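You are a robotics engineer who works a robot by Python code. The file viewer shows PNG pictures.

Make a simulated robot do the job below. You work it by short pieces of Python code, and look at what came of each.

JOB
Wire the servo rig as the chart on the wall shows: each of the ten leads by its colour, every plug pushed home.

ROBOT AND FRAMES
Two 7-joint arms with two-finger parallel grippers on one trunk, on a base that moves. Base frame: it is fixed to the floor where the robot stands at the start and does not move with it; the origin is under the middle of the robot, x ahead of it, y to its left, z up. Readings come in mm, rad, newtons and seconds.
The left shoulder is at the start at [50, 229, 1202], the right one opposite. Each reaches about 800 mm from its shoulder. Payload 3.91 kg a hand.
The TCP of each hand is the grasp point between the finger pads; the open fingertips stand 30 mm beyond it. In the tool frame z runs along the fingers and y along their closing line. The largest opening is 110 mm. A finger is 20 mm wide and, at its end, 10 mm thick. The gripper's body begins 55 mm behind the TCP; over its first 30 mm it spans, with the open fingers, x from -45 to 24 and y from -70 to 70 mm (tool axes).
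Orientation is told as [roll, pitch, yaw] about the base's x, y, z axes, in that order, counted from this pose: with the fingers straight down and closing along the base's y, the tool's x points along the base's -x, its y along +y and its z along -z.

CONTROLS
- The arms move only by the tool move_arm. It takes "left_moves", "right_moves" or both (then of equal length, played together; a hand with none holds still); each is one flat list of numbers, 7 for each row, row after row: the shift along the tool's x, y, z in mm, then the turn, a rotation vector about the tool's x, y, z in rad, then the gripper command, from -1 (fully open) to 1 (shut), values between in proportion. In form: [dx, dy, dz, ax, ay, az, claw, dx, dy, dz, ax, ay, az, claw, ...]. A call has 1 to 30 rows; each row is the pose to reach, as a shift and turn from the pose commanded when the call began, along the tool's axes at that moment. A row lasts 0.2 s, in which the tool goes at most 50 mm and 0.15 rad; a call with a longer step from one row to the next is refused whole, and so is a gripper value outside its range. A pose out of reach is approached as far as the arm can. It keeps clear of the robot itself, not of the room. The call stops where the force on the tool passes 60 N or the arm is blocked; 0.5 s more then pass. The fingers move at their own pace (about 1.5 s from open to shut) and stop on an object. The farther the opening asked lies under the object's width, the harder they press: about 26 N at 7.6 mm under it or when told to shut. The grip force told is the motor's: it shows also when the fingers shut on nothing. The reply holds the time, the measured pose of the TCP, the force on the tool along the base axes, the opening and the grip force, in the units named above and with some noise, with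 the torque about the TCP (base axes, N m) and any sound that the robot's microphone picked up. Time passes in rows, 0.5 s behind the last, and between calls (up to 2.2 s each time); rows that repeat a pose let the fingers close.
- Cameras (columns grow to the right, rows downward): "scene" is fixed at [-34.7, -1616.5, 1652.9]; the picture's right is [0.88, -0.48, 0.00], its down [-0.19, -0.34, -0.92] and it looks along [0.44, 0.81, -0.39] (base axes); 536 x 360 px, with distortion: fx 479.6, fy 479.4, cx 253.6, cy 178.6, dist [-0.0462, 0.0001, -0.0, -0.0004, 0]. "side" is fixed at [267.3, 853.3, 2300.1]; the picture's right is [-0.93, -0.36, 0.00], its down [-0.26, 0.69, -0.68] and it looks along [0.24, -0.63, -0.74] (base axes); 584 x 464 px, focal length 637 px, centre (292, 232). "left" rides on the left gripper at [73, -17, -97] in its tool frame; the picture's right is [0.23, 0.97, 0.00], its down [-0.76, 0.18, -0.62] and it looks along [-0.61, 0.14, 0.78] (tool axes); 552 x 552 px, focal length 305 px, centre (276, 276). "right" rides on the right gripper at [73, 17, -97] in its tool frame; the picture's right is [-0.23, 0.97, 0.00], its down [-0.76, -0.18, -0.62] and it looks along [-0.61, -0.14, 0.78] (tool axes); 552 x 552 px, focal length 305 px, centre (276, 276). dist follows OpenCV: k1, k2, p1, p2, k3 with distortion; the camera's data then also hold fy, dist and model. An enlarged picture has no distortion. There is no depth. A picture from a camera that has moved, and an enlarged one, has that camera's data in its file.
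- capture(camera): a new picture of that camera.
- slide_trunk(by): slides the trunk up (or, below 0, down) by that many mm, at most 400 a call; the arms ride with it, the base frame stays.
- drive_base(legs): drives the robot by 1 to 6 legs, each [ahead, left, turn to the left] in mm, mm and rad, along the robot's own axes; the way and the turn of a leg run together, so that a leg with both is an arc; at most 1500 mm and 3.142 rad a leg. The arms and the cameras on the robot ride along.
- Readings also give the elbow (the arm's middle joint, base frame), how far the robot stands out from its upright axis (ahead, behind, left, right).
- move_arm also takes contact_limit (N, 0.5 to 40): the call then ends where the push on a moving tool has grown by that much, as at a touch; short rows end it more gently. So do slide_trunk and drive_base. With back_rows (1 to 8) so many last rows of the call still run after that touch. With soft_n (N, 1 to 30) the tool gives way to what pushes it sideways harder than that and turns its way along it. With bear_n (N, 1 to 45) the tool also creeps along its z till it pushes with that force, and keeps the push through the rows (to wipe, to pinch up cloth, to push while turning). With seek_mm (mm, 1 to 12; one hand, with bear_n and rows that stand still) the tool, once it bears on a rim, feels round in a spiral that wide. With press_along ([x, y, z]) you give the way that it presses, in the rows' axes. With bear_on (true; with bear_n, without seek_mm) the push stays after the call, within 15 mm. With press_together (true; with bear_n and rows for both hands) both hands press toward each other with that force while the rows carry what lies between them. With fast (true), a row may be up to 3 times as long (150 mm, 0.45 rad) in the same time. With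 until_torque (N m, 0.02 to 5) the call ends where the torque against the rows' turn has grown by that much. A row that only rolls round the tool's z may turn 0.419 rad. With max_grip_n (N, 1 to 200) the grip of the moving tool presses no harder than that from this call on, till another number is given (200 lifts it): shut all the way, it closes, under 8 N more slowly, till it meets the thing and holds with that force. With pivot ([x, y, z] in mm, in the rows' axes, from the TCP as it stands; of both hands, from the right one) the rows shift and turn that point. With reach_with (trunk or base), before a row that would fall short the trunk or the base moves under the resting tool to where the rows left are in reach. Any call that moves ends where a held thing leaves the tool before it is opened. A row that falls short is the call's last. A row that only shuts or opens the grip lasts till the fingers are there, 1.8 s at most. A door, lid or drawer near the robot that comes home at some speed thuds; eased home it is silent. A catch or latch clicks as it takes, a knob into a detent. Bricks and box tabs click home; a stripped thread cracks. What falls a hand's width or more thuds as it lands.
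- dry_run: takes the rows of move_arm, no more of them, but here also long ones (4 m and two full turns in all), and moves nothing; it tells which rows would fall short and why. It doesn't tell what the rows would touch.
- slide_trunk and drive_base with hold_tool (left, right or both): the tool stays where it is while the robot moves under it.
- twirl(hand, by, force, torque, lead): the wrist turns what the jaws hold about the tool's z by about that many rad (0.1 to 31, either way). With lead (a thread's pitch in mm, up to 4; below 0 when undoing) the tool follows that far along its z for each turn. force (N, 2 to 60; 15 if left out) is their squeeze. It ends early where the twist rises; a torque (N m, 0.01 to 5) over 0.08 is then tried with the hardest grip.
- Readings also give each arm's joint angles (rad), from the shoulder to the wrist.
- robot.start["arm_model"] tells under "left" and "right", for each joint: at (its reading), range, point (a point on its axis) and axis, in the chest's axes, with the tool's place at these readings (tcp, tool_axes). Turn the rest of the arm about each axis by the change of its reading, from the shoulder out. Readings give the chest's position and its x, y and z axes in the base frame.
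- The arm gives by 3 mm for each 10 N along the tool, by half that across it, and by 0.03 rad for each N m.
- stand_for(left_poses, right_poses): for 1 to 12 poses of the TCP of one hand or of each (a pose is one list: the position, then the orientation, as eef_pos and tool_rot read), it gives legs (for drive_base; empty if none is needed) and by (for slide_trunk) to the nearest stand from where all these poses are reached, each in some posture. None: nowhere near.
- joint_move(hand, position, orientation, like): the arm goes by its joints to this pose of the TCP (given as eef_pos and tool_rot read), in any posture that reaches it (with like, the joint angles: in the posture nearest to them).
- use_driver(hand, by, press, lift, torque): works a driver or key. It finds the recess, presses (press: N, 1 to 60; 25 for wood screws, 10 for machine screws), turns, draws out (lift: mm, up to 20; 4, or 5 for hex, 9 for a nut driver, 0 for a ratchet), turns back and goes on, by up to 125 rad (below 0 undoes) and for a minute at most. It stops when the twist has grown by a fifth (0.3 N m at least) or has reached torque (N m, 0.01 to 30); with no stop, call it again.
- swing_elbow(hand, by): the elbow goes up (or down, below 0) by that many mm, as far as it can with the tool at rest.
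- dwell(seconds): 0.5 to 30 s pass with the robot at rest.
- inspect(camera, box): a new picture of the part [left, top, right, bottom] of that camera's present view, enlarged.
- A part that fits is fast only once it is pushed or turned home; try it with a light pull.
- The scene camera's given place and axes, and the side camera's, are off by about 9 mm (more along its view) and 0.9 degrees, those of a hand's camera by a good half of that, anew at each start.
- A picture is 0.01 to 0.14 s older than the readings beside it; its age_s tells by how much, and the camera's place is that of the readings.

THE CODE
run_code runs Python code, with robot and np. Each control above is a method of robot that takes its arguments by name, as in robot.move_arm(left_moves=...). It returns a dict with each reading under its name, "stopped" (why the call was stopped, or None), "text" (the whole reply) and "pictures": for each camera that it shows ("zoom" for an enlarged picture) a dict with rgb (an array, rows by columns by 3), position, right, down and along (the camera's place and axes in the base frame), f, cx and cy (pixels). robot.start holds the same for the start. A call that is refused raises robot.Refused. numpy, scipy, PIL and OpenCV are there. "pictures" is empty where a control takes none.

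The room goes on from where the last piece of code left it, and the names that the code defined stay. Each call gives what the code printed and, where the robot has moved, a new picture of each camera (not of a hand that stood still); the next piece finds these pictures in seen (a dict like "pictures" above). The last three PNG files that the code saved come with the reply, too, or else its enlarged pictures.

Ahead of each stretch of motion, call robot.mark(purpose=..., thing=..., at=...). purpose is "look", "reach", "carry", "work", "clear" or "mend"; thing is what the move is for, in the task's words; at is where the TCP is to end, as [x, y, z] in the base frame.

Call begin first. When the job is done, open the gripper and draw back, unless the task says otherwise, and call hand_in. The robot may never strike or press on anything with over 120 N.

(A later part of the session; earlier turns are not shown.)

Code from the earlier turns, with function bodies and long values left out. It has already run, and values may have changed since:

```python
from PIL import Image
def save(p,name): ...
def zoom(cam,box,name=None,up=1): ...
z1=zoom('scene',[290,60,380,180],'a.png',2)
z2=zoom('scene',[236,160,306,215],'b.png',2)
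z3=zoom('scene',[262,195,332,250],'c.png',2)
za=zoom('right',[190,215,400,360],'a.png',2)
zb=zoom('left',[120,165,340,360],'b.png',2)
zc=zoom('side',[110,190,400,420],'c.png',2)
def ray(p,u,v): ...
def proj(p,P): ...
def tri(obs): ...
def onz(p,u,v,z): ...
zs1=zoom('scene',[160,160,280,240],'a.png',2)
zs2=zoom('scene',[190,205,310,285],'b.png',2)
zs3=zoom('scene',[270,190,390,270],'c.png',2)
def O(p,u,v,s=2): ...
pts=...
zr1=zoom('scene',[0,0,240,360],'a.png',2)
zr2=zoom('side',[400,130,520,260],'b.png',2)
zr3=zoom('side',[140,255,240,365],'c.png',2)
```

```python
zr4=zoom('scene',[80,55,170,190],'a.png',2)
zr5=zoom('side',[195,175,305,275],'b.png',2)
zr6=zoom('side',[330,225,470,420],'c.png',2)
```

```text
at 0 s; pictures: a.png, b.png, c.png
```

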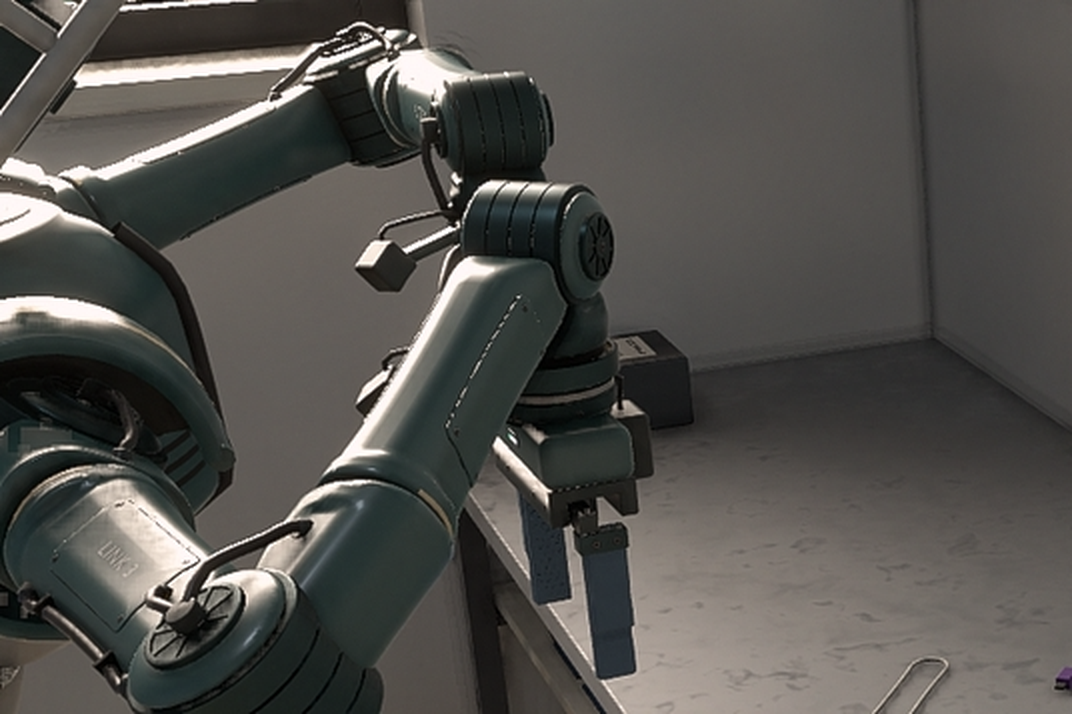

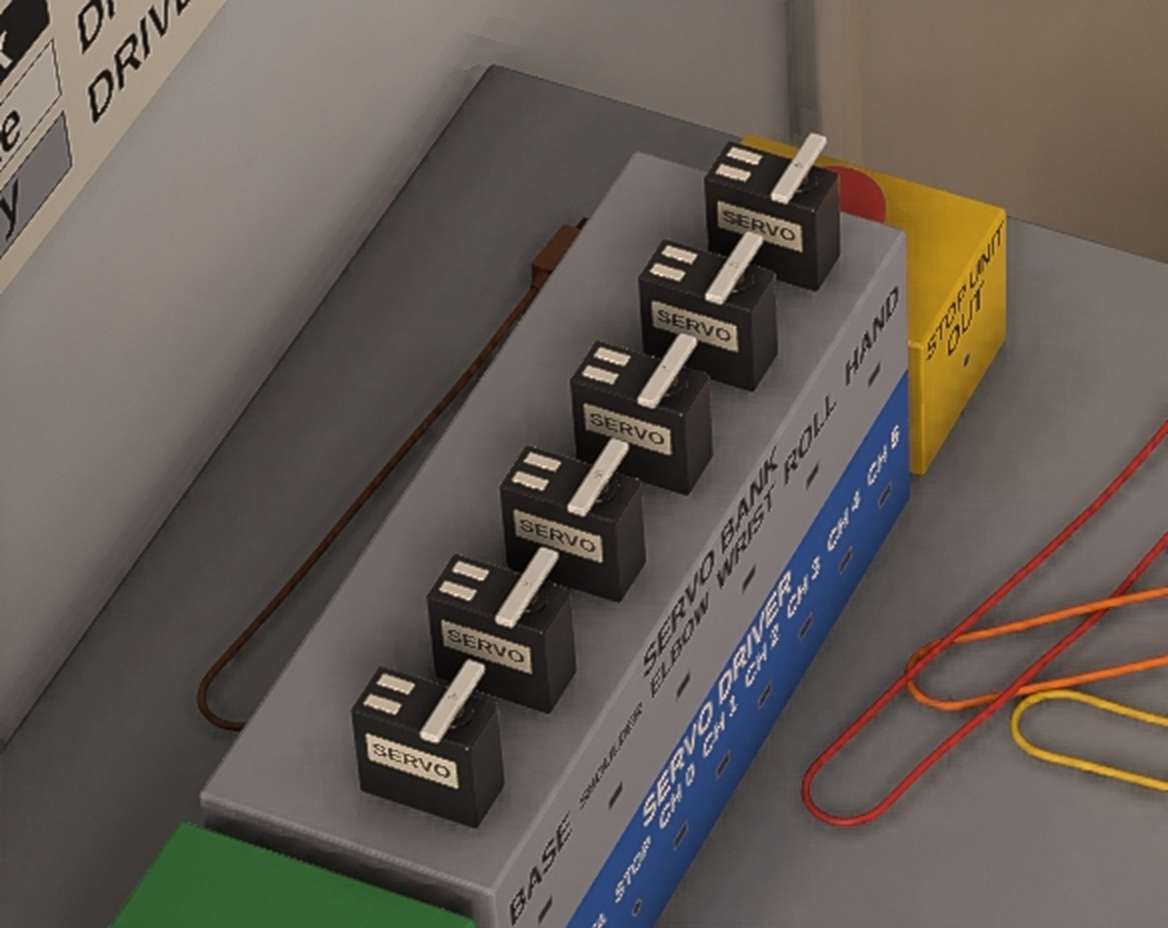

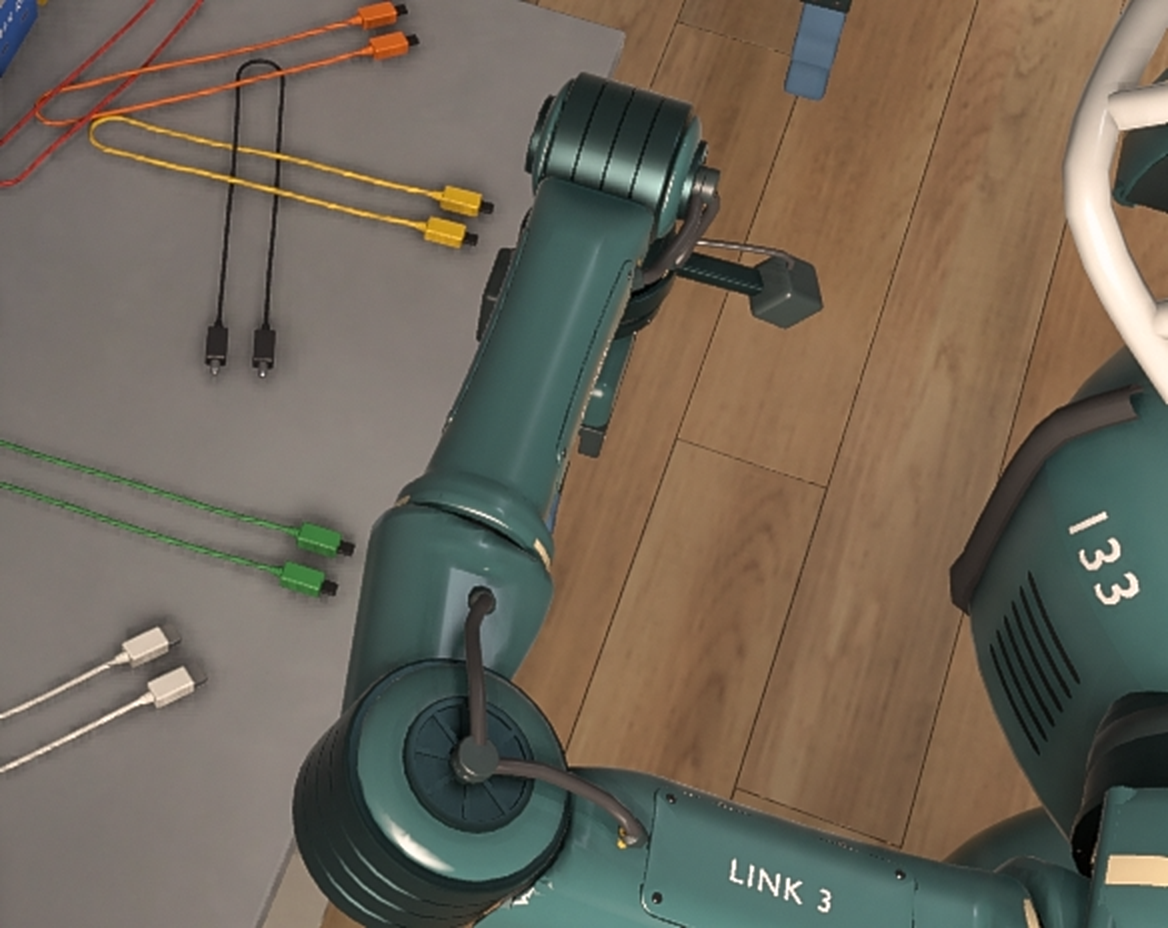

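```python
from scipy.spatial.transform import Rotation as Rot
from scipy.optimize import least_squares
for z in (z1,z2,z3,zs1,zs2,zs3,zr1,zr4): z['cam']='scene'
for z in (zc,zr2,zr3,zr5,zr6): z['cam']='side'
za['cam']='right'; zb['cam']='left'
CAL={c:np.zeros(6) for c in ('scene','side','right','left')}
def Rn(p):
    R=np.array([p['right'],p['down'],p['along']],float).T
    u,s,vt=np.linalg.svd(R); return u@vt
def campose(p,cal=None):
    c=(cal or CAL)[p['cam']]
    R=p.get('Rn'); 
    if R is None: R=p['Rn']=Rn(p)
    return np.array(p['position'],float)+R@c[:3], R@Rot.from_rotvec(c[3:]).as_matrix()
def proj(p,P,cal=None):
    o,R=campose(p,cal); d=(np.array(P,float)-o)@R
    return np.stack([p['cx']+p['f']*d[...,0]/d[...,2],p['cy']+p['f']*d[...,1]/d[...,2]],-1)
def ray(p,u,v):
    o,R=campose(p); d=R@np.array([(u-p['cx'])/p['f'],(v-p['cy'])/p['f'],1]); return o,d/np.linalg.norm(d)
def zoom(cam,box,name=None,up=1):
    z=robot.inspect(camera=cam,box=[int(b) for b in box])['pictures']['zoom']; z['cam']=cam
    if name:
        im=Image.fromarray(z['rgb'])
        if up!=1: im=im.resize((int(im.width*up),int(im.height*up)),Image.LANCZOS)
        im.save(name)
    return z
pts['radioFLt']+= [O(zr3,806,455)]; pts['radioFRt']+=[O(zr3,990,163)]; pts['bankFLt']+=[O(zr3,1008,135)]
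pts['bankFRt']+=[O(zr5,905,232)]; pts['bankBRt']+=[O(zr5,636,153)]; pts['stopFRt']+=[O(zr5,1004,209)]
pts['supFLb']+=[O(zr3,840,686)]; pts['drvFLb']+=[O(zr3,1026,372)]
pts['tabBR']=[O(zr5,493,66),O(zs3,966,463)]
pts['tabFR']=[O(zr6,624,33),O(zr1,487,584)]
pts['stopFLt']=[O(zr5,919,345),O(z3,575,377)]
pts['stopFLb']=[O(zr5,921,474),O(z3,567,587)]
pts['stopBRt']=[O(zr5,746,136),O(z3,1054,411)]
SOCK={'RPWR':[O(z2,182,172),O(zr3,870,451)],'RDATA':[O(z2,269,240),O(zr3,954,315)],
'5V':[O(z2,185,361),O(zr3,885,568)],'6V':[O(z2,271,433),O(zr3,967,433)],
'DPWR':[O(z2,374,520),O(z3,37,65),O(zr3,1056,286)],'DDATA':[O(z2,426,563),O(z3,88,108),O(zr3,1098,217)],
'DSTOP':[O(z2,479,608),O(z3,142,154),O(zr3,1138,150),O(zr5,637,907)],
'CH0':[O(z2,535,654),O(z3,197,201),O(zr5,681,835)],'CH1':[O(z3,254,248),O(zr5,724,763)],'CH2':[O(z3,312,297),O(zr5,766,694)],
'CH3':[O(z3,372,348),O(zr5,807,626)],'CH4':[O(z3,435,401),O(zr5,846,560)],'CH5':[O(z3,498,455),O(zr5,885,495)],
'OUT':[O(z3,643,576),O(zr5,967,360)],
'BASE':[O(z2,384,329),O(zr3,1055,153),O(zr5,545,909)],'SHOULDER':[O(z2,465,394),O(zr3,1119,47),O(zr5,615,795)],
'ELBOW':[O(z2,550,461),O(z3,212,7),O(zr5,683,685)],'WRIST':[O(z2,639,531),O(z3,301,76),O(zr5,749,578)],
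'ROLL':[O(z2,732,604),O(z3,393,149),O(zr5,812,476)],'HAND':[O(z2,830,680),O(z3,491,226),O(zr5,874,375)]}
pts.update(SOCK)
pts['rf1']=[O(zr4,616,677)]; pts['rf2']=[O(zr4,552,602),O(zr2,485,823)]
known={'rf1':[289.5,-346.5-63,1105.6],'rf2':[289.5,-346.5+60,1105.6]}
plugs=[k for k in pts if k[:3] in('yel','blk','org','red','grn','wht','gry','pur')]
levels=[plugs,['radioFLt','radioFRt'],['bankFLt','bankFRt','bankBRt'],['supFLb','drvFLb','stopFLb','tabBR','tabFR'],
 ['DPWR','DDATA','DSTOP','CH0','CH1','CH2','CH3','CH4','CH5'],['BASE','SHOULDER','ELBOW','WRIST','ROLL','HAND'],['stopFLt','stopFRt','stopBRt']]
verts=[('radioFLt','supFLb'),('bankFLt','drvFLb'),('stopFLt','stopFLb')]
X={k:(tri(o)[0] if k not in known else np.array(known[k])) for k,o in pts.items()}
def BA(verbose=True):
    names=list(pts); cams=list(CAL)
    x0=np.concatenate([CAL[c] for c in cams]+[X[k] for k in names])
    def unpack(x):
        return {c:x[6*i:6*i+6] for i,c in enumerate(cams)},{k:x[24+3*i:27+3*i] for i,k in enumerate(names)}
    def f(x):
        cal,P=unpack(x); r=[]; cache={}
        for k in names:
            for ob in pts[k]:
                p,u,v=ob[:3]
                if id(p) not in cache: cache[id(p)]=campose(p,cal)
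                o,R=cache[id(p)]; d=(P[k]-o)@R
                s=ob[3] if len(ob)>3 else (0.5 if k in SOCK else 1.0)
                r+=[(p['cx']+p['f']*d[0]/d[2]-u)/s,(p['cy']+p['f']*d[1]/d[2]-v)/s]
        for c in cams:
            s=(6,0.011) if c in('scene','side') else (3.5,0.006)
            r+=list(cal[c][:3]/s[0])+list(cal[c][3:]/s[1])
        for k in known: r+=list((P[k]-known[k])/np.array([1.5,3,1.5]))
        for i,L in enumerate(levels):
            z=np.array([P[k][2] for k in L]); r+=list((z-z.mean())/(0.7 if i in(0,3) else 0.3))
        for a,b in verts: r+=list((P[a][:2]-P[b][:2])/0.7)
        return np.array(r)
    s=least_squares(f,x0,loss='soft_l1',f_scale=2,x_scale='jac')
    cal,P=unpack(s.x); CAL.update({c:cal[c].copy() for c in cal}); X.update({k:P[k].copy() for k in P})
    if verbose:
        print('cost',s.cost,len(s.fun))
        for c in cams: print(c,CAL[c][:3],np.degrees(CAL[c][3:]).round(2).tolist())
BA()
for k in pts: print(k,X[k],[round(float(np.linalg.norm(proj(o[0],X[k])-o[1:3])),1) for o in pts[k]])
```

```text
cost 34.20431503657811 370
scene [ 8.1  2.7 -0.9] [-0.56, 0.44, 0.62]
side [-3.1 -0.4  2.2] [0.52, 0.11, 0.14]
right [-1.6 -0.6  0.8] [0.16, 0.05, 0.17]
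left [-2.3  0.9 -2.1] [-0.13, 0.0, -0.14]
yel1 [ 480.8 -400.9  806.6] [0.3, 0.9, 0.7]
yel2 [ 483.5 -372.7  806.4] [0.2, 0.3, 0.5]
blk1 [ 561.4 -244.3  806.4] [0.5, 0.4, 0.2, 0.2]
blk2 [ 589.2 -235.9  806.4] [0.2, 0.5, 0.4, 0.3]
org1 [ 563.5 -513.6  806.7] [0.0, 0.3, 0.1]
org2 [ 578.6 -538.1  806.7] [0.0, 0.3, 0.1]
red1 [ 687.5 -540.1  806.7] [0.4, 0.5, 0.2]
red2 [ 714.3 -549.3  806.7] [0.1, 0.2, 0.2]
grn1 [ 488.  -123.9  806.5] [0.2, 0.6, 0.4]
grn2 [489.2 -94.8 806.5] [0.4, 0.9, 0.4]
wht1 [558.  -20.8 806.5] [0.2, 0.4, 0.2]
wht2 [536.2  -1.2 806.5] [0.2, 0.2, 0.3]
gry1 [ 744.  -194.6  806.9] [0.1, 1.2, 0.6]
gry2 [ 771.4 -185.8  806.9] [0.2, 0.8, 0.6]
pur1 [803.5  52.8 806.5] [0.4, 0.2]
pur2 [782.9  73.4 806.6] [0.2, 0.1, 0.2]
radioFLt [813.3 -10.4 930. ] [0.7, 0.5, 0.6, 0.6]
radioFRt [ 808.3 -138.6  930.1] [1.1, 0.9, 1.2, 0.6]
bankFLt [ 807.4 -151.   930. ] [1.5, 0.5, 1.1, 0.4]
bankFRt [ 794.6 -458.3  930.3] [1.8, 0.8, 0.3, 0.2]
bankBRt [ 892.9 -462.4  930. ] [0.4, 0.7, 1.0, 0.6]
stopFRt [ 791.1 -543.3  865.2] [0.2, 0.7, 0.7, 0.7]
supFLb [813.5 -10.6 801.2] [1.2, 0.2, 0.4, 0.3]
drvFLb [ 807.8 -150.4  801.8] [1.6, 0.4, 0.7, 0.8]
tabBR [1020.7 -611.7  800.6] [0.5, 0.7]
tabFR [ 418.4 -587.6  800.9] [0.6, 2.8]
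stopFLt [ 794.5 -470.6  865.1] [1.0, 0.8]
stopFLb [ 794.5 -470.5  801.7] [0.5, 0.5]
stopBRt [ 889.8 -546.7  865.1] [0.3, 0.4]
RPWR [810.8 -44.4 889.6] [0.2, 0.2]
RDATA [ 808.4 -104.3  889.7] [0.1, 0.1]
5V [810.9 -44.2 824.6] [0.2, 0.2]
6V [ 808.4 -104.3  824.7] [0.0, 0.0]
DPWR [ 805.5 -172.7  824.7] [0.0, 0.2, 0.2]
DDATA [ 804.1 -205.6  824.9] [0.3, 0.1, 0.2]
DSTOP [ 802.7 -238.6  824.8] [0.4, 0.4, 0.2, 0.2]
CH0 [ 801.4 -271.8  824.8] [0.8, 0.5, 0.4]
CH1 [ 799.9 -305.1  824.9] [0.1, 0.1]
CH2 [ 798.4 -338.   824.9] [0.2, 0.2]
CH3 [ 797.  -371.   824.9] [0.2, 0.1]
CH4 [ 796.  -403.9  824.8] [0.1, 0.1]
CH5 [ 794.5 -436.6  824.8] [0.1, 0.1]
OUT [ 791.5 -507.2  825.1] [0.1, 0.2]
BASE [ 805.1 -179.4  890.1] [0.3, 0.5, 0.3]
SHOULDER [ 803.1 -229.7  890. ] [0.2, 0.3, 0.2]
ELBOW [ 801.1 -279.6  889.9] [0.1, 0.4, 0.2]
WRIST [ 799.  -329.7  890. ] [0.1, 0.1, 0.0]
ROLL [ 797.  -379.3  889.9] [0.2, 0.2, 0.1]
HAND [ 794.9 -429.5  890.1] [0.5, 0.4, 0.1]
rf1 [ 289.1 -407.9 1106.3] [0.4]
rf2 [ 289.4 -283.6 1104.9] [0.3, 0.4]
at 0 s; pictures: none, as the robot has not moved
```

```python
def zat(cam,P,half=20,name=None,up=2,full=None):
    p=full or dict(robot.capture(camera=cam)['pictures'][cam]); p['cam']=cam
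    u,v=proj(p,P)
    return zoom(cam,[u-half,v-half,u+half,v+half],name,up)
q1=zat('left',(X['wht1']+X['wht2'])/2,25,'a.png')
q2=zat('left',(X['grn1']+X['grn2'])/2,25,'b.png')
q3=zat('right',(X['blk1']+X['blk2'])/2,25,'c.png')
print(q1['f'],q2['f'],q3['f'])
```

```text
3364.8 3364.8 3364.8
at 0 s; pictures: a.png, b.png, c.png
```

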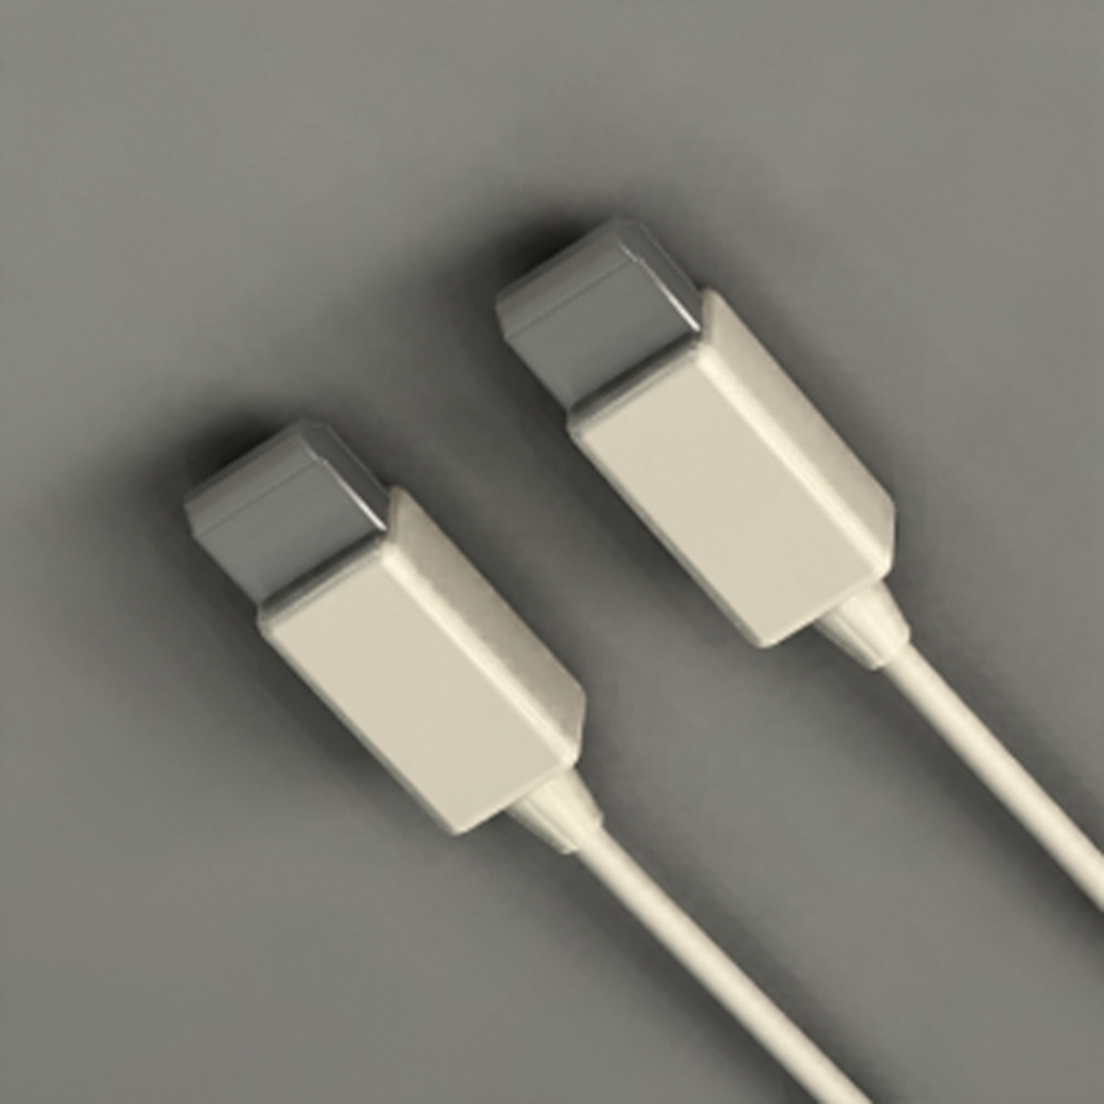

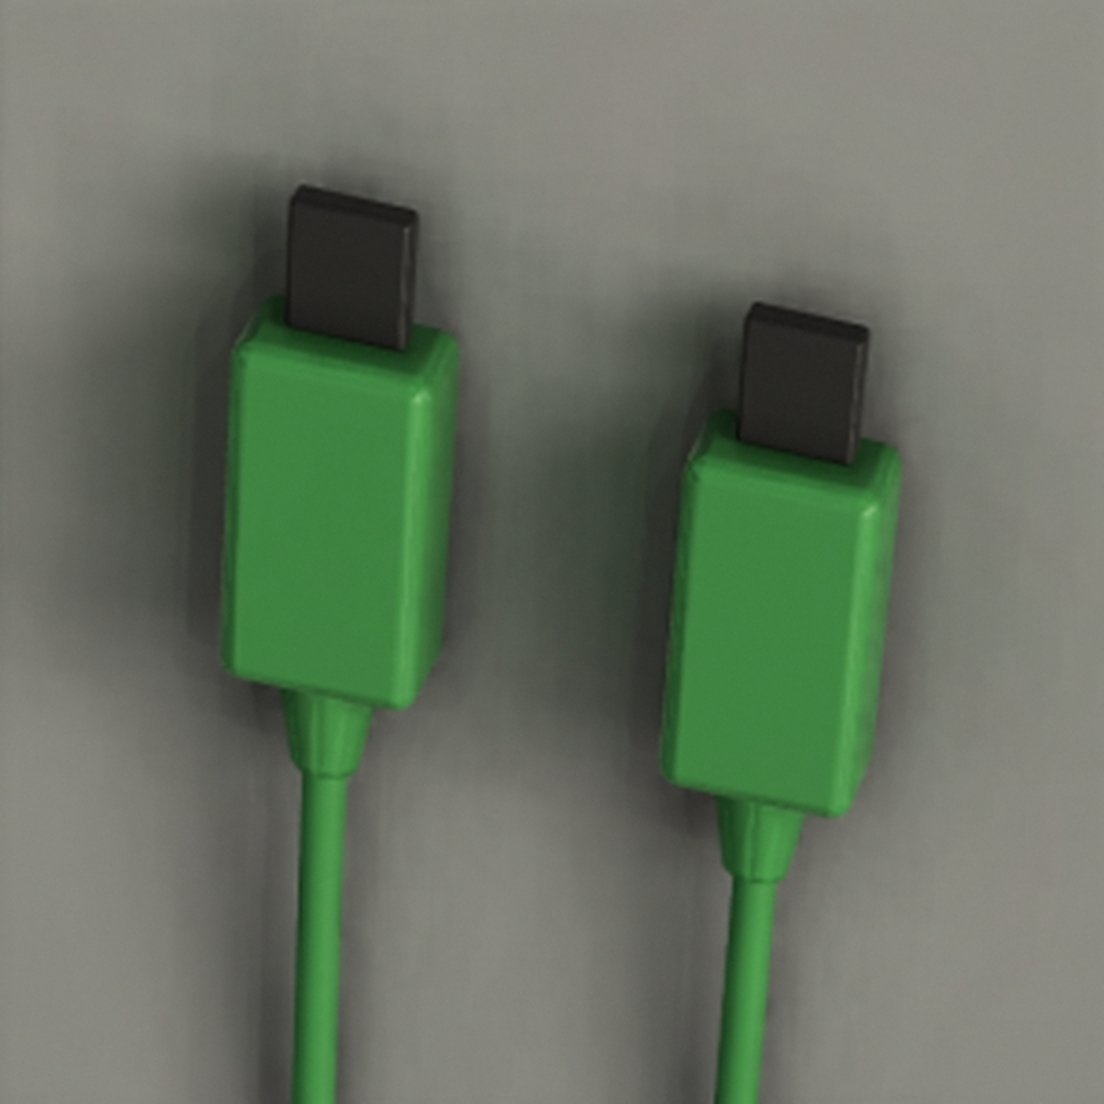

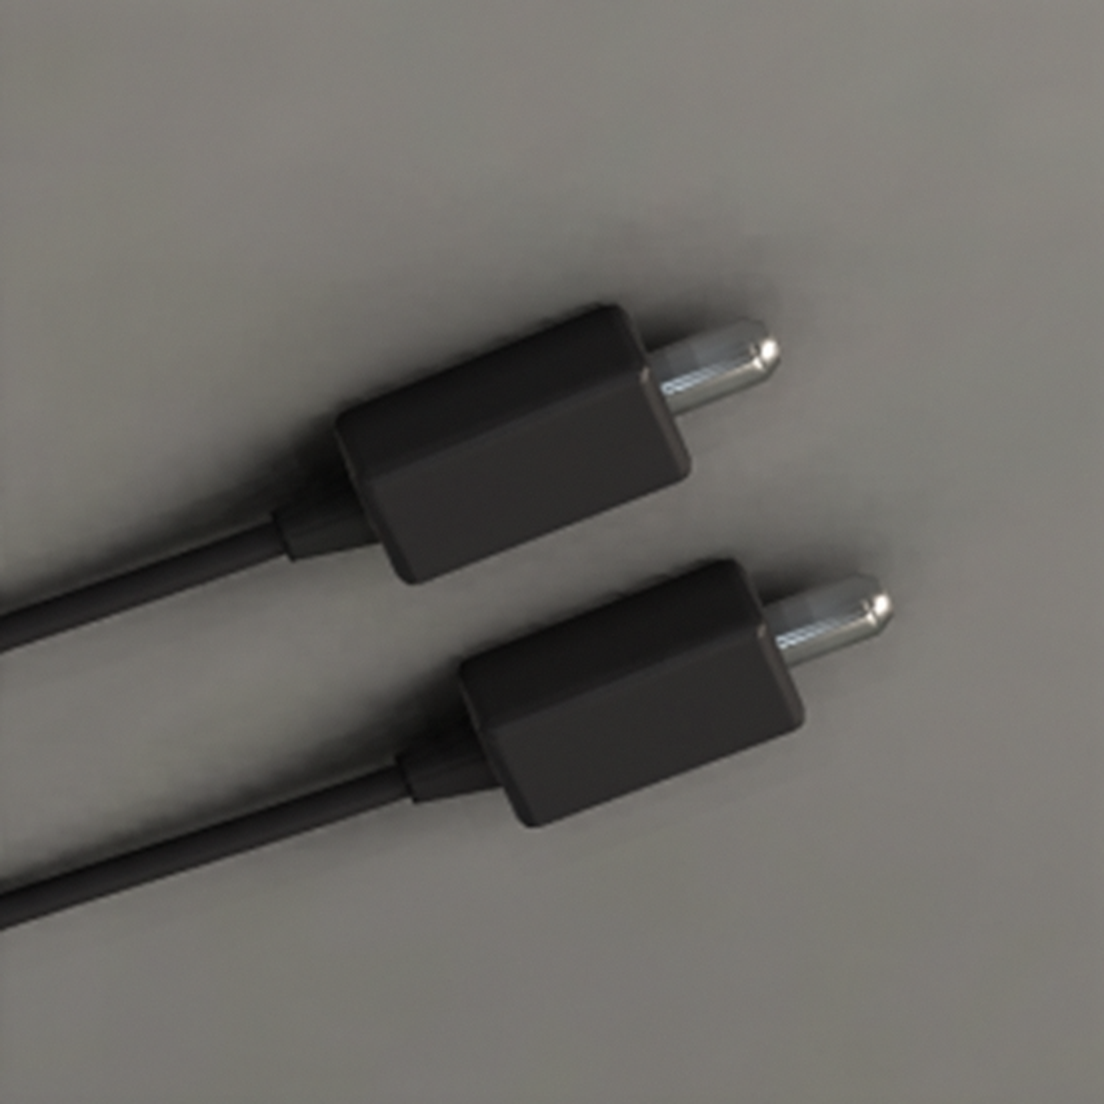

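```python
q4=zat('scene',X['DDATA'],15,'a.png')
q5=zat('scene',X['CH3'],15,'b.png')
q6=zat('scene',(X['org2']+X['red1'])/2,22,'c.png')
print(q4['f'],q5['f'],q6['f'])
```

```text
5709.6 5693.2 3877.1
at 0 s; pictures: a.png, b.png, c.png
```

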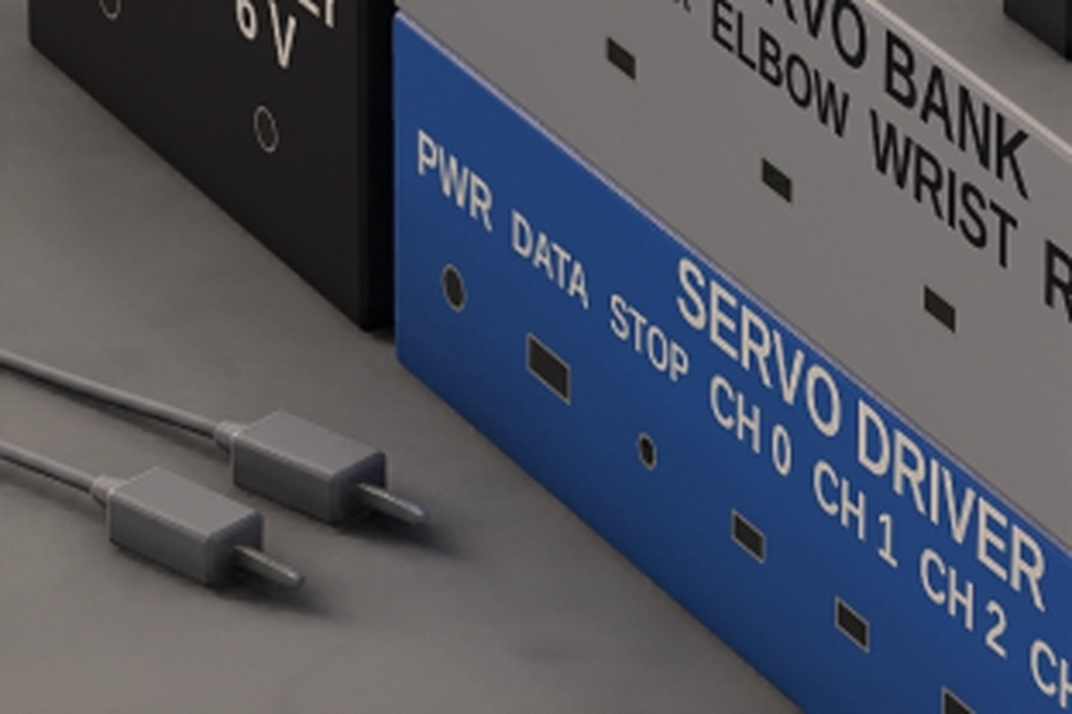

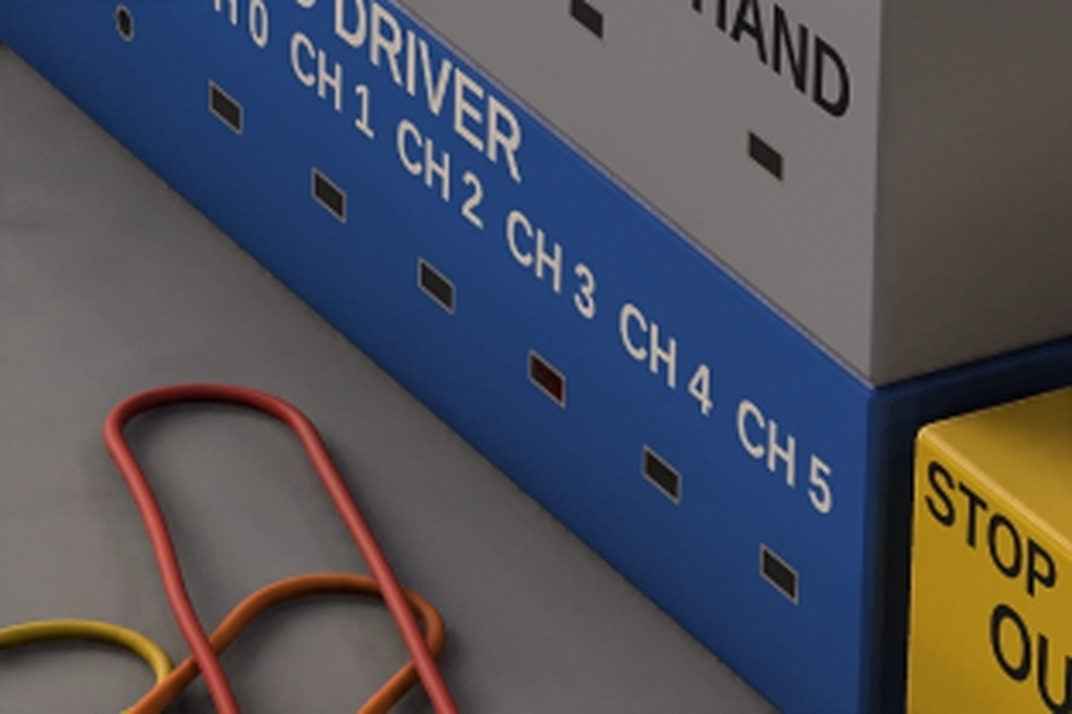

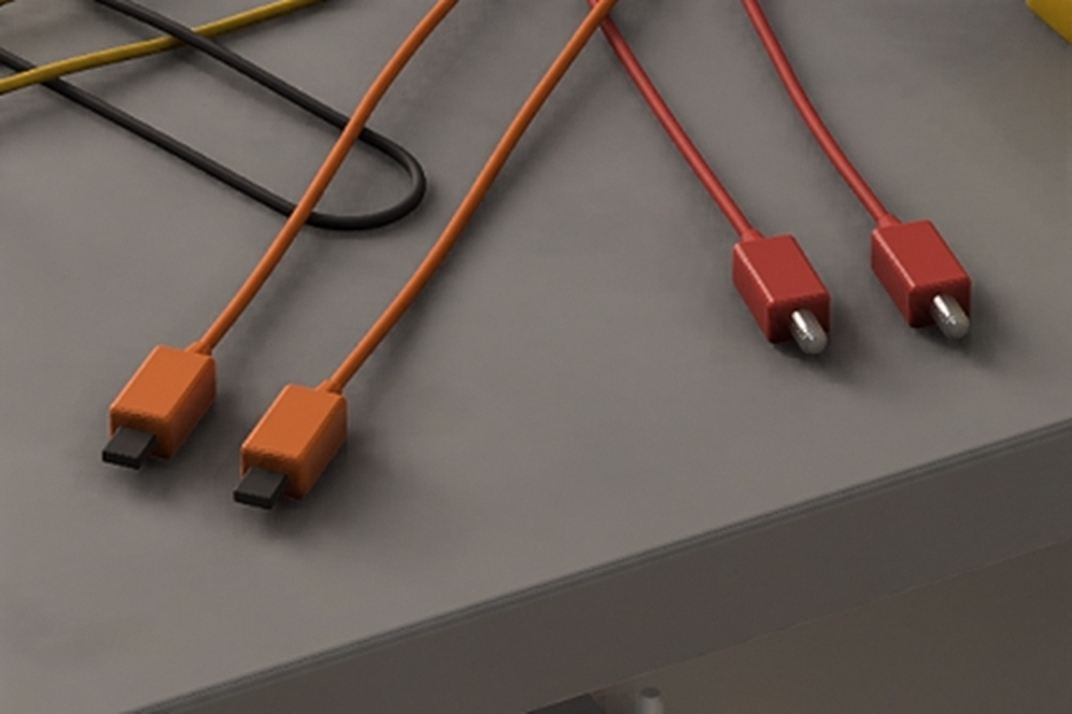

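```python
def G(p,u,v,z,s=2): return onz(*O(p,u,v,s),z)
def quad(p,uv,z):
    P=[G(p,u,v,z) for u,v in uv]
    print([round(float(np.linalg.norm(P[i]-P[(i+1)%len(P)])),1) for i in range(len(P))],np.mean(P,0)); return P
a=quad(q2,[(233,352),(428,390),(412,714),(220,674)],812.5)
b=quad(q2,[(290,203),(410,227),(403,350),(285,326)],808)
print('tongue tip to body centre',np.linalg.norm((np.mean(b[:2],0)-np.mean(a,0))[:2]))
a=quad(q1,[(258,622),(392,540),(582,762),(455,840)],812.5)
b=quad(q1,[(190,525),(318,452),(386,530),(258,602)],809)
print(np.linalg.norm((np.mean(b[:2],0)-np.mean(a,0))[:2]))
a=quad(q3,[(357,476),(647,364),(695,476),(408,590)],812.5)
print(np.linalg.norm((G(q3,782,345,806.5)-np.mean(a,0))[:2]))
print('grey',np.linalg.norm((G(q4,427,518,806.5)-X['gry2'])[:2]))
print('blue plug',G(zr3,576,246,806.5),'loop',G(zr3,295,824,802),G(zr3,260,790,802),G(zr3,345,795,802))
print('brown',G(zs3,675,389,806.5),G(zs3,615,404,806.5),'tips',G(zs3,706,417,806.5),G(zs3,640,430,806.5),'loop',G(zr5,203,700,802),G(zr5,235,726,802))
for k,uv in dict(pur=(72,815),wht=(482,870),gry=(588,711),grn=(609,516),yel=(752,255),org=(708,232),red=(670,296),blk=(895,194)).items():
    L=G(zc,*uv,802); m=(X[k+'1']+X[k+'2'])/2; d=m-L
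    print(k,L,round(np.linalg.norm(d[:2])),'heading',round(np.degrees(np.arctan2(d[1],d[0]))))
print('servo',tri([O(z2,906,538),O(zr5,0,0)])[0] if 0 else G(z2,906,538,930),G(z2,868,512,930),G(z2,1034,510,930))
print('servo top',tri([O(z2,433,28),O(zr5,432,738)]))
print('radio back',G(zr3,536,357,930),G(zr3,726,74,930))
print('button',G(z3,818,335,885),G(zr5,840,200,885),G(z3,815,400,865))
print('table front',G(zc,892,926,801),G(zc,922,855,801),'wall',G(zc,0,700,801))
```

```text
[12.3, 23.1, 12.6, 22.8] [ 487.4 -123.3  812.5]
[7.6, 8.4, 7.5, 8.4] [ 471.4 -123.5  808. ]
tongue tip to body centre 20.195404558561798
[12.5, 23.3, 12.2, 23.5] [557.1 -20.1 812.5]
[11.6, 8.0, 11.7, 8.0] [547.5 -32.  809. ]
19.306193515184297
[23.1, 12.3, 23.2, 12.8] [ 560.1 -244.4  812.5]
21.489489654150933
grey 26.44071760872268
blue plug [ 977.5 -141.4  806.5] loop [955.6 100.7 802. ] [972.6  93.4 802. ] [945.8  85.3 802. ]
brown [ 953.4 -521.5  806.5] [ 926.  -518.8  806.5] tips [ 950.  -544.1  806.5] [ 921.9 -539.   806.5] loop [ 982.9 -286.6  802. ] [ 967.7 -279.9  802. ]
pur [964.8 231.8 802. ] 241 heading -136
wht [701. 173. 802.] 240 heading -130
gry [683.3  42.6 802. ] 244 heading -72
grn [ 731.2 -108.1  802. ] 243 heading -180
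yel [ 722.6 -373.9  802. ] 241 heading -177
org [ 763.1 -384.   802. ] 239 heading -144
red [ 766.5 -312.8  802. ] 241 heading -106
blk [ 639.4 -474.   802. ] 242 heading 105
servo [ 813.  -435.9  930. ] [ 813.1 -418.3  930. ] [ 851.2 -439.2  930. ]
servo top (array([ 830.3, -165.1,  975.4]), [0.0, 0.0])
radio back [910.3 -14.5 930. ] [ 905.7 -142.   930. ]
button [ 838.9 -513.2  885. ] [ 838.8 -508.8  885. ] [ 840.3 -511.7  865. ]
table front [445.4 116.1 801. ] [442.9  63.1 801. ] wall [1054.7  174.1  801. ]
at 0 s; pictures: none, as the robot has not moved
```

```python
def ony(p,u,v,y):
    o,d=ray(p,u,v); return o+d*(y-o[1])/d[1]
def onx(p,u,v,x):
    o,d=ray(p,u,v); return o+d*(x-o[0])/d[0]
for y in(-60,-110,-160): print('knee front',ony(*O(zr1,280,645),y),'hip front',ony(*O(zr1,146,440),y))
print('shelves',[ony(*O(zr1,u,v),-590) for u,v in[(525,690),(777,590),(777,670)]])
AM=robot.start['arm_model']
def fk(h,q,full=False):
    m=AM[h]; R=np.eye(3); t=np.zeros(3); ax=[];pt=[]
    for i in range(7):
        a=R@np.array(m['axis'][i]); a/=np.linalg.norm(a); p=R@np.array(m['point'][i])+t
        ax.append(a);pt.append(p)
        Ri=Rot.from_rotvec(a*(q[i]-m['at'][i])).as_matrix()
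        R=Ri@R; t=Ri@(t-p)+p
    P=R@np.array(m['tcp'])+t; Rt=R@np.array(m['tool_axes']).T
    return (P,Rt,np.array(ax),np.array(pt)) if full else (P,Rt)
R0=np.diag([-1.,1,-1])
def rpy2R(r): return Rot.from_euler('xyz',r).as_matrix()@R0
def R2rpy(R): return Rot.from_matrix(R@R0.T).as_euler('xyz')
def Rz(a): return Rot.from_rotvec([0,0,a]).as_matrix()
def toolR(head,th):
    # fingers point along heading (deg) and down, th (deg) off the vertical; camera on top
    t=np.radians(th); z=np.array([np.sin(t),0,-np.cos(t)]); x=np.array([np.cos(t),0,np.sin(t)])
    return Rz(np.radians(head))@np.array([x,np.cross(z,x),z]).T
def ik(h,P,R,q0,it=60):
    q=np.array(q0,float); rg=np.array(AM[h]['range'])
    for _ in range(it):
        p,Rt,ax,pt=fk(h,q,True)
        e=np.r_[(P-p)/300,Rot.from_matrix(R@Rt.T).as_rotvec()]
        if np.linalg.norm(e)<1e-4: break
        J=np.vstack([np.cross(ax,p-pt).T/300,ax.T])
        dq=J.T@np.linalg.solve(J@J.T+1e-3*np.eye(6),e)
        q=np.clip(q+dq*min(1,0.4/np.abs(dq).max()),rg[:,0],rg[:,1])
    return q,np.linalg.norm(e)
s=robot.stand_for(right_poses=[list(X['CH2']+[-40,0,20])+list(R2rpy(toolR(-2.4,45)))]); print(s)
s=robot.stand_for(right_poses=[[950,-520,830]+list(R2rpy(toolR(-97,0)))]); print(s)
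s=robot.stand_for(left_poses=[[940,90,830]+list(R2rpy(toolR(0,30)))]); print(s)
```

```text
knee front [190.5 -60.  378.6] hip front [ 30.8 -60.  887.4]
knee front [ 183.5 -110.   419.3] hip front [  28.9 -110.   911.8]
knee front [ 176.5 -160.   460.1] hip front [  27.  -160.   936.2]
shelves [array([ 471.4, -590. ,  565.6]), array([ 993.5, -590. ,  558.4]), array([1015.3, -590. ,  359.1])]
{'stopped': None, 'text': 'legs: [[150.0, 0.0, 0.0]]\nby: 0.0', 'legs': [[150.0, 0.0, 0.0]], 'by': 0.0, 'pictures': {}}
{'stopped': None, 'text': 'legs: [[375.0, -900.0, 0.0], [0.0, 0.0, 1.571]]\nby: -100.0', 'legs': [[375.0, -900.0, 0.0], [0.0, 0.0, 1.571]], 'by': -100.0, 'pictures': {}}
{'stopped': None, 'text': 'legs: [[150.0, 0.0, 0.0], [0.0, 0.0, -1.047]]\nby: -100.0', 'legs': [[150.0, 0.0, 0.0], [0.0, 0.0, -1.047]], 'by': -100.0, 'pictures': {}}
at 0 s; pictures: scene, side
```

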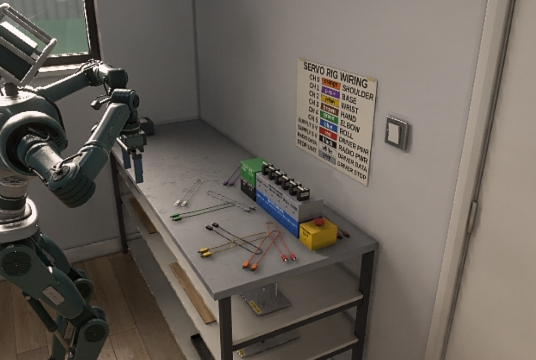

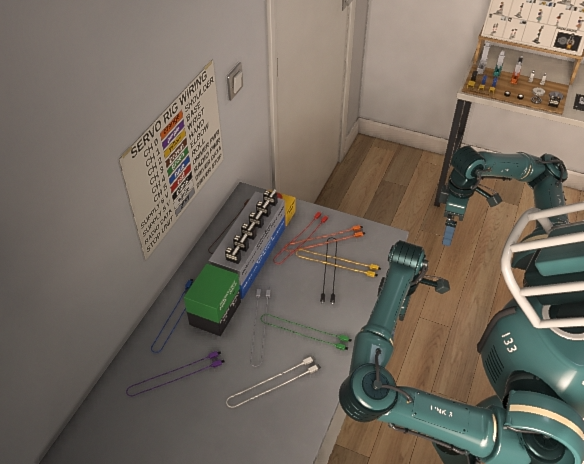

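```python
for i in range(4):
    c=robot.capture(camera='left'); p=c['pictures']['left']
    print(list(c.keys()),p['position'].round(2).tolist(),p['along'].round(4).tolist(),p['right'].round(4).tolist())
print(robot.start['left_eef_pos'],robot.start['left_tool_rot'],robot.start['right_tool_rot'])
for x in(930,960,1000):
    print(x,robot.stand_for(left_poses=[[x,90,830]+list(R2rpy(toolR(0,0)))])['text'])
YAW=-2.39
def grasp_pose(C,head,th=45,back=5.0,low=5.0):
    # C: plug body centre; the finger's lowest corner is 'back' behind and 'low' under it
    R=toolR(head,th); f=Rz(np.radians(head))@[1,0,0]
    corner=np.array(C,float)-back*f-np.array([0,0,low])
    return corner-R@np.array([-10,0,30]),R
HEAD=dict(gry=-72,red=-106,wht=-130,org=-144,pur=-136,yel=-177,blk=105,grn=180)
nrm=Rz(np.radians(YAW))@[1,0,0]
def pl(P,R): return list(map(float,P))+list(map(float,R2rpy(R)))
L=[pl(*grasp_pose(X[k],HEAD[k[:3]])) for k in('pur1','red2','blk1','grn1','yel1','org2','wht2')]+[pl(*grasp_pose(X[k]-12*nrm,YAW)) for k in('5V','OUT','HAND','RPWR')]
print(robot.stand_for(left_poses=L)['text'])
print(robot.stand_for(right_poses=L)['text'])
```

```text
['stopped', 'text', 'taken', 'pictures'] [277.6, -30.0, 1228.3] [0.6071, 0.1429, -0.7817] [-0.2276, 0.9738, 0.0012]
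['stopped', 'text', 'taken', 'pictures'] [277.6, -30.0, 1228.3] [0.6071, 0.1429, -0.7817] [-0.2276, 0.9738, 0.0012]
['stopped', 'text', 'taken', 'pictures'] [277.6, -30.0, 1228.3] [0.6071, 0.1429, -0.7817] [-0.2276, 0.9738, 0.0012]
['stopped', 'text', 'taken', 'pictures'] [277.6, -30.0, 1228.3] [0.6071, 0.1429, -0.7817] [-0.2276, 0.9738, 0.0012]
[351.6, -15.6, 1130.0] [0.0, -0.001, 0.001] [-0.001, 0.0, 0.0]
930 legs: [[150.0, 0.0, 0.0], [0.0, 0.0, -1.047]]
by: -200.0
960 legs: None
by: None
1000 legs: None
by: None
legs: [[150.0, 0.0, 0.0], [0.0, 0.0, -1.571]]
by: -200.0
legs: [[150.0, -75.0, 0.0], [0.0, 0.0, 1.571]]
by: -200.0
at 0 s; pictures: scene, side
```

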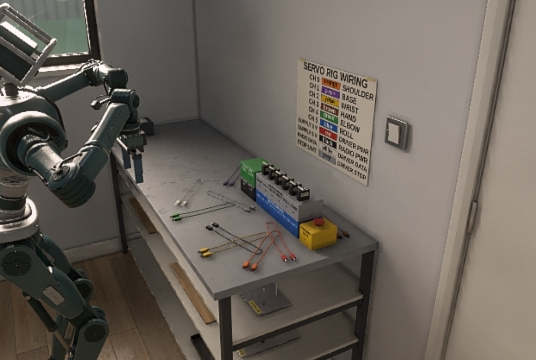

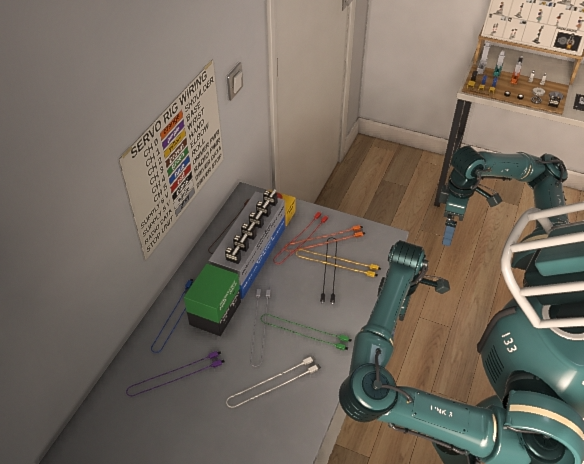

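```python
rng=np.random.default_rng(0)
def tochest(P,R,st):
    Rb=Rz(np.radians(st[2])); return Rb.T@(np.array(P)-[st[0],st[1],st[3]]),Rb.T@R
def sols(h,P,R,st,n=14):
    p,r=tochest(P,R,st); rg=np.array(AM[h]['range']); out=[]
    for i in range(n):
        q0=rng.uniform(rg[:,0],rg[:,1])*0.7+0.3*rg.mean(1)
        q,e=ik(h,p,r,q0,40)
        if e<1e-3:
            el=Rz(np.radians(st[2]))@fk(h,q,True)[3][3]+[st[0],st[1],st[3]]
            out.append((np.minimum(q-rg[:,0],rg[:,1]-q).min(),q,el))
    return sorted(out,key=lambda a:-a[0])
poses={k:grasp_pose(X[k],HEAD[k[:3]]) for k in('gry1','red2','wht1','org1','pur1','yel1','blk1','grn1')}
poses.update({k:grasp_pose(X[k]-12*nrm,YAW) for k in('5V','RPWR','CH1','OUT','HAND')})
np.set_printoptions(precision=2)
for st in[(170,-60,-60,1130)]:
    print(st)
    for k,(P,R) in poses.items():
        S=[s for s in sols('left',P,R,st,30) if s[2][2]>950]
        print(k,len(S))
        for m,q,el in S[:3]: print('   ',round(m,2),q,el.round(0))
```

```text
(170, -60, -60, 1130)
gry1 14
    0.46 [ 0.98  1.73 -1.65  2.05  0.62 -0.22 -2.32] [ 649.  187. 1145.]
    0.46 [ 0.56  1.73 -1.28  2.05  0.36 -0.18 -2.02] [ 655.  176. 1160.]
    0.46 [ 0.02  1.8  -0.83  2.05 -0.25 -0.18 -1.33] [ 664.  153. 1185.]
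red2 21
    0.8 [ 1.23  0.6  -1.48  0.83 -1.09  0.71 -0.91] [ 656. -129. 1044.]
    0.8 [ 1.17  0.59 -1.3   0.83 -1.25  0.77 -0.88] [ 652. -127. 1029.]
    0.76 [ 1.21  0.59 -1.42  0.83  1.99 -0.73  2.24] [ 655. -129. 1039.]
wht1 19
    0.35 [ 0.42  2.05 -1.63  2.16 -0.09  0.62 -2.59] [ 613.  199. 1244.]
    0.35 [ 1.15  2.15 -2.04  2.16 -0.72  0.77 -2.03] [ 553.  272. 1185.]
    0.35 [-0.59  2.19 -1.05  2.16 -2.34 -0.82 -0.23] [ 671.   56. 1262.]
org1 13
    0.97 [ 1.2   0.57 -1.43  1.03 -1.03  1.02 -1.31] [ 651. -133. 1033.]
    0.89 [ 1.31  0.57 -1.67  1.03 -0.82  0.94 -1.38] [ 655. -140. 1059.]
    0.88 [ 1.07  0.54 -1.16  1.03 -1.26  1.13 -1.26] [ 640. -129. 1004.]
pur1 19
    0.48 [ 0.48  1.63 -1.4   0.9  -0.29  1.53 -2.49] [ 664.  164. 1131.]
    0.47 [ 0.94  1.63 -1.81  0.9  -0.35  1.54 -2.47] [ 661.  169. 1126.]
    0.38 [ 1.4   1.65 -2.19  0.91 -0.42  1.55 -2.43] [ 657.  175. 1120.]
yel1 7
    0.68 [ 1.08  0.67 -1.32  1.36  2.01 -1.33  1.61] [ 660.  -97. 1014.]
    0.66 [ 1.05  0.66 -1.27  1.36 -1.17  1.35 -1.52] [ 658.  -96. 1007.]
    0.63 [ 1.02  0.65 -1.22  1.36  1.94 -1.38  1.63] [ 655.  -95. 1000.]
blk1 5
    0.35 [ 1.62  0.56 -2.21  1.45  2.1  -1.66  0.47] [ 659. -150. 1131.]
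    0.32 [ 1.64  0.54 -2.25  1.45  2.13 -1.64  0.45] [ 657. -153. 1137.]
    0.04 [ 1.25  0.66 -1.62  1.45 -1.38  1.97 -2.55] [ 667. -112. 1049.]
grn1 6
    0.37 [ 0.42  1.5  -1.01  2.14  2.05 -1.14  1.37] [ 673.  143. 1099.]
    0.37 [ 1.24  1.51 -1.85  2.14 -1.06  1.09 -1.8 ] [ 678.  135. 1112.]
    0.37 [ 1.5   1.5  -2.12  2.14 -1.04  1.07 -1.81] [ 679.  132. 1117.]
5V 18
    0.25 [ 0.65  1.82 -1.4   2.26  0.31 -1.12 -1.03] [ 642.  191. 1177.]
    0.25 [ 0.94  1.82 -1.65  2.26  0.31 -1.14 -1.11] [ 635.  204. 1161.]
    0.25 [ 0.35  1.84 -1.15  2.26  0.31 -1.1  -0.95] [ 649.  176. 1194.]
RPWR 19
    0.15 [ 1.93  2.06 -2.16  2.36  0.48 -1.38 -1.67] [ 578.  254. 1074.]
    0.15 [ 0.67  1.98 -1.24  2.36  0.52 -1.12 -1.18] [ 616.  210. 1216.]
    0.15 [ 1.47  1.97 -1.84  2.36  0.51 -1.27 -1.47] [ 597.  246. 1134.]
CH1 10
    0.56 [ 1.51  0.96 -1.97  1.76  0.69 -1.45 -1.08] [ 700.  -34. 1110.]
    0.51 [ 1.38  0.98 -1.8   1.76  0.63 -1.5  -1.14] [ 699.  -25. 1090.]
    0.44 [ 1.15  0.99 -1.49  1.76  0.53 -1.57 -1.25] [ 694.  -13. 1055.]
OUT 14
    0.64 [ 1.31  0.28 -1.56  0.76  0.63 -1.36 -1.46] [ 598. -209. 1052.]
    0.64 [ 1.3   0.28 -1.52  0.76  0.6  -1.37 -1.47] [ 597. -208. 1048.]
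    0.63 [ 1.29  0.28 -1.51  0.76  0.59 -1.37 -1.48] [ 597. -208. 1047.]
HAND 13
    0.57 [ 1.66  0.59 -2.    1.35  0.95 -1.43 -1.22] [ 664. -141. 1146.]
    0.52 [ 1.69  0.58 -2.04  1.35  0.98 -1.41 -1.21] [ 662. -143. 1153.]
    0.36 [ 1.29  0.63 -1.38  1.35  0.57 -1.65 -1.45] [ 664. -124. 1061.]
at 0 s; pictures: none, as the robot has not moved
```

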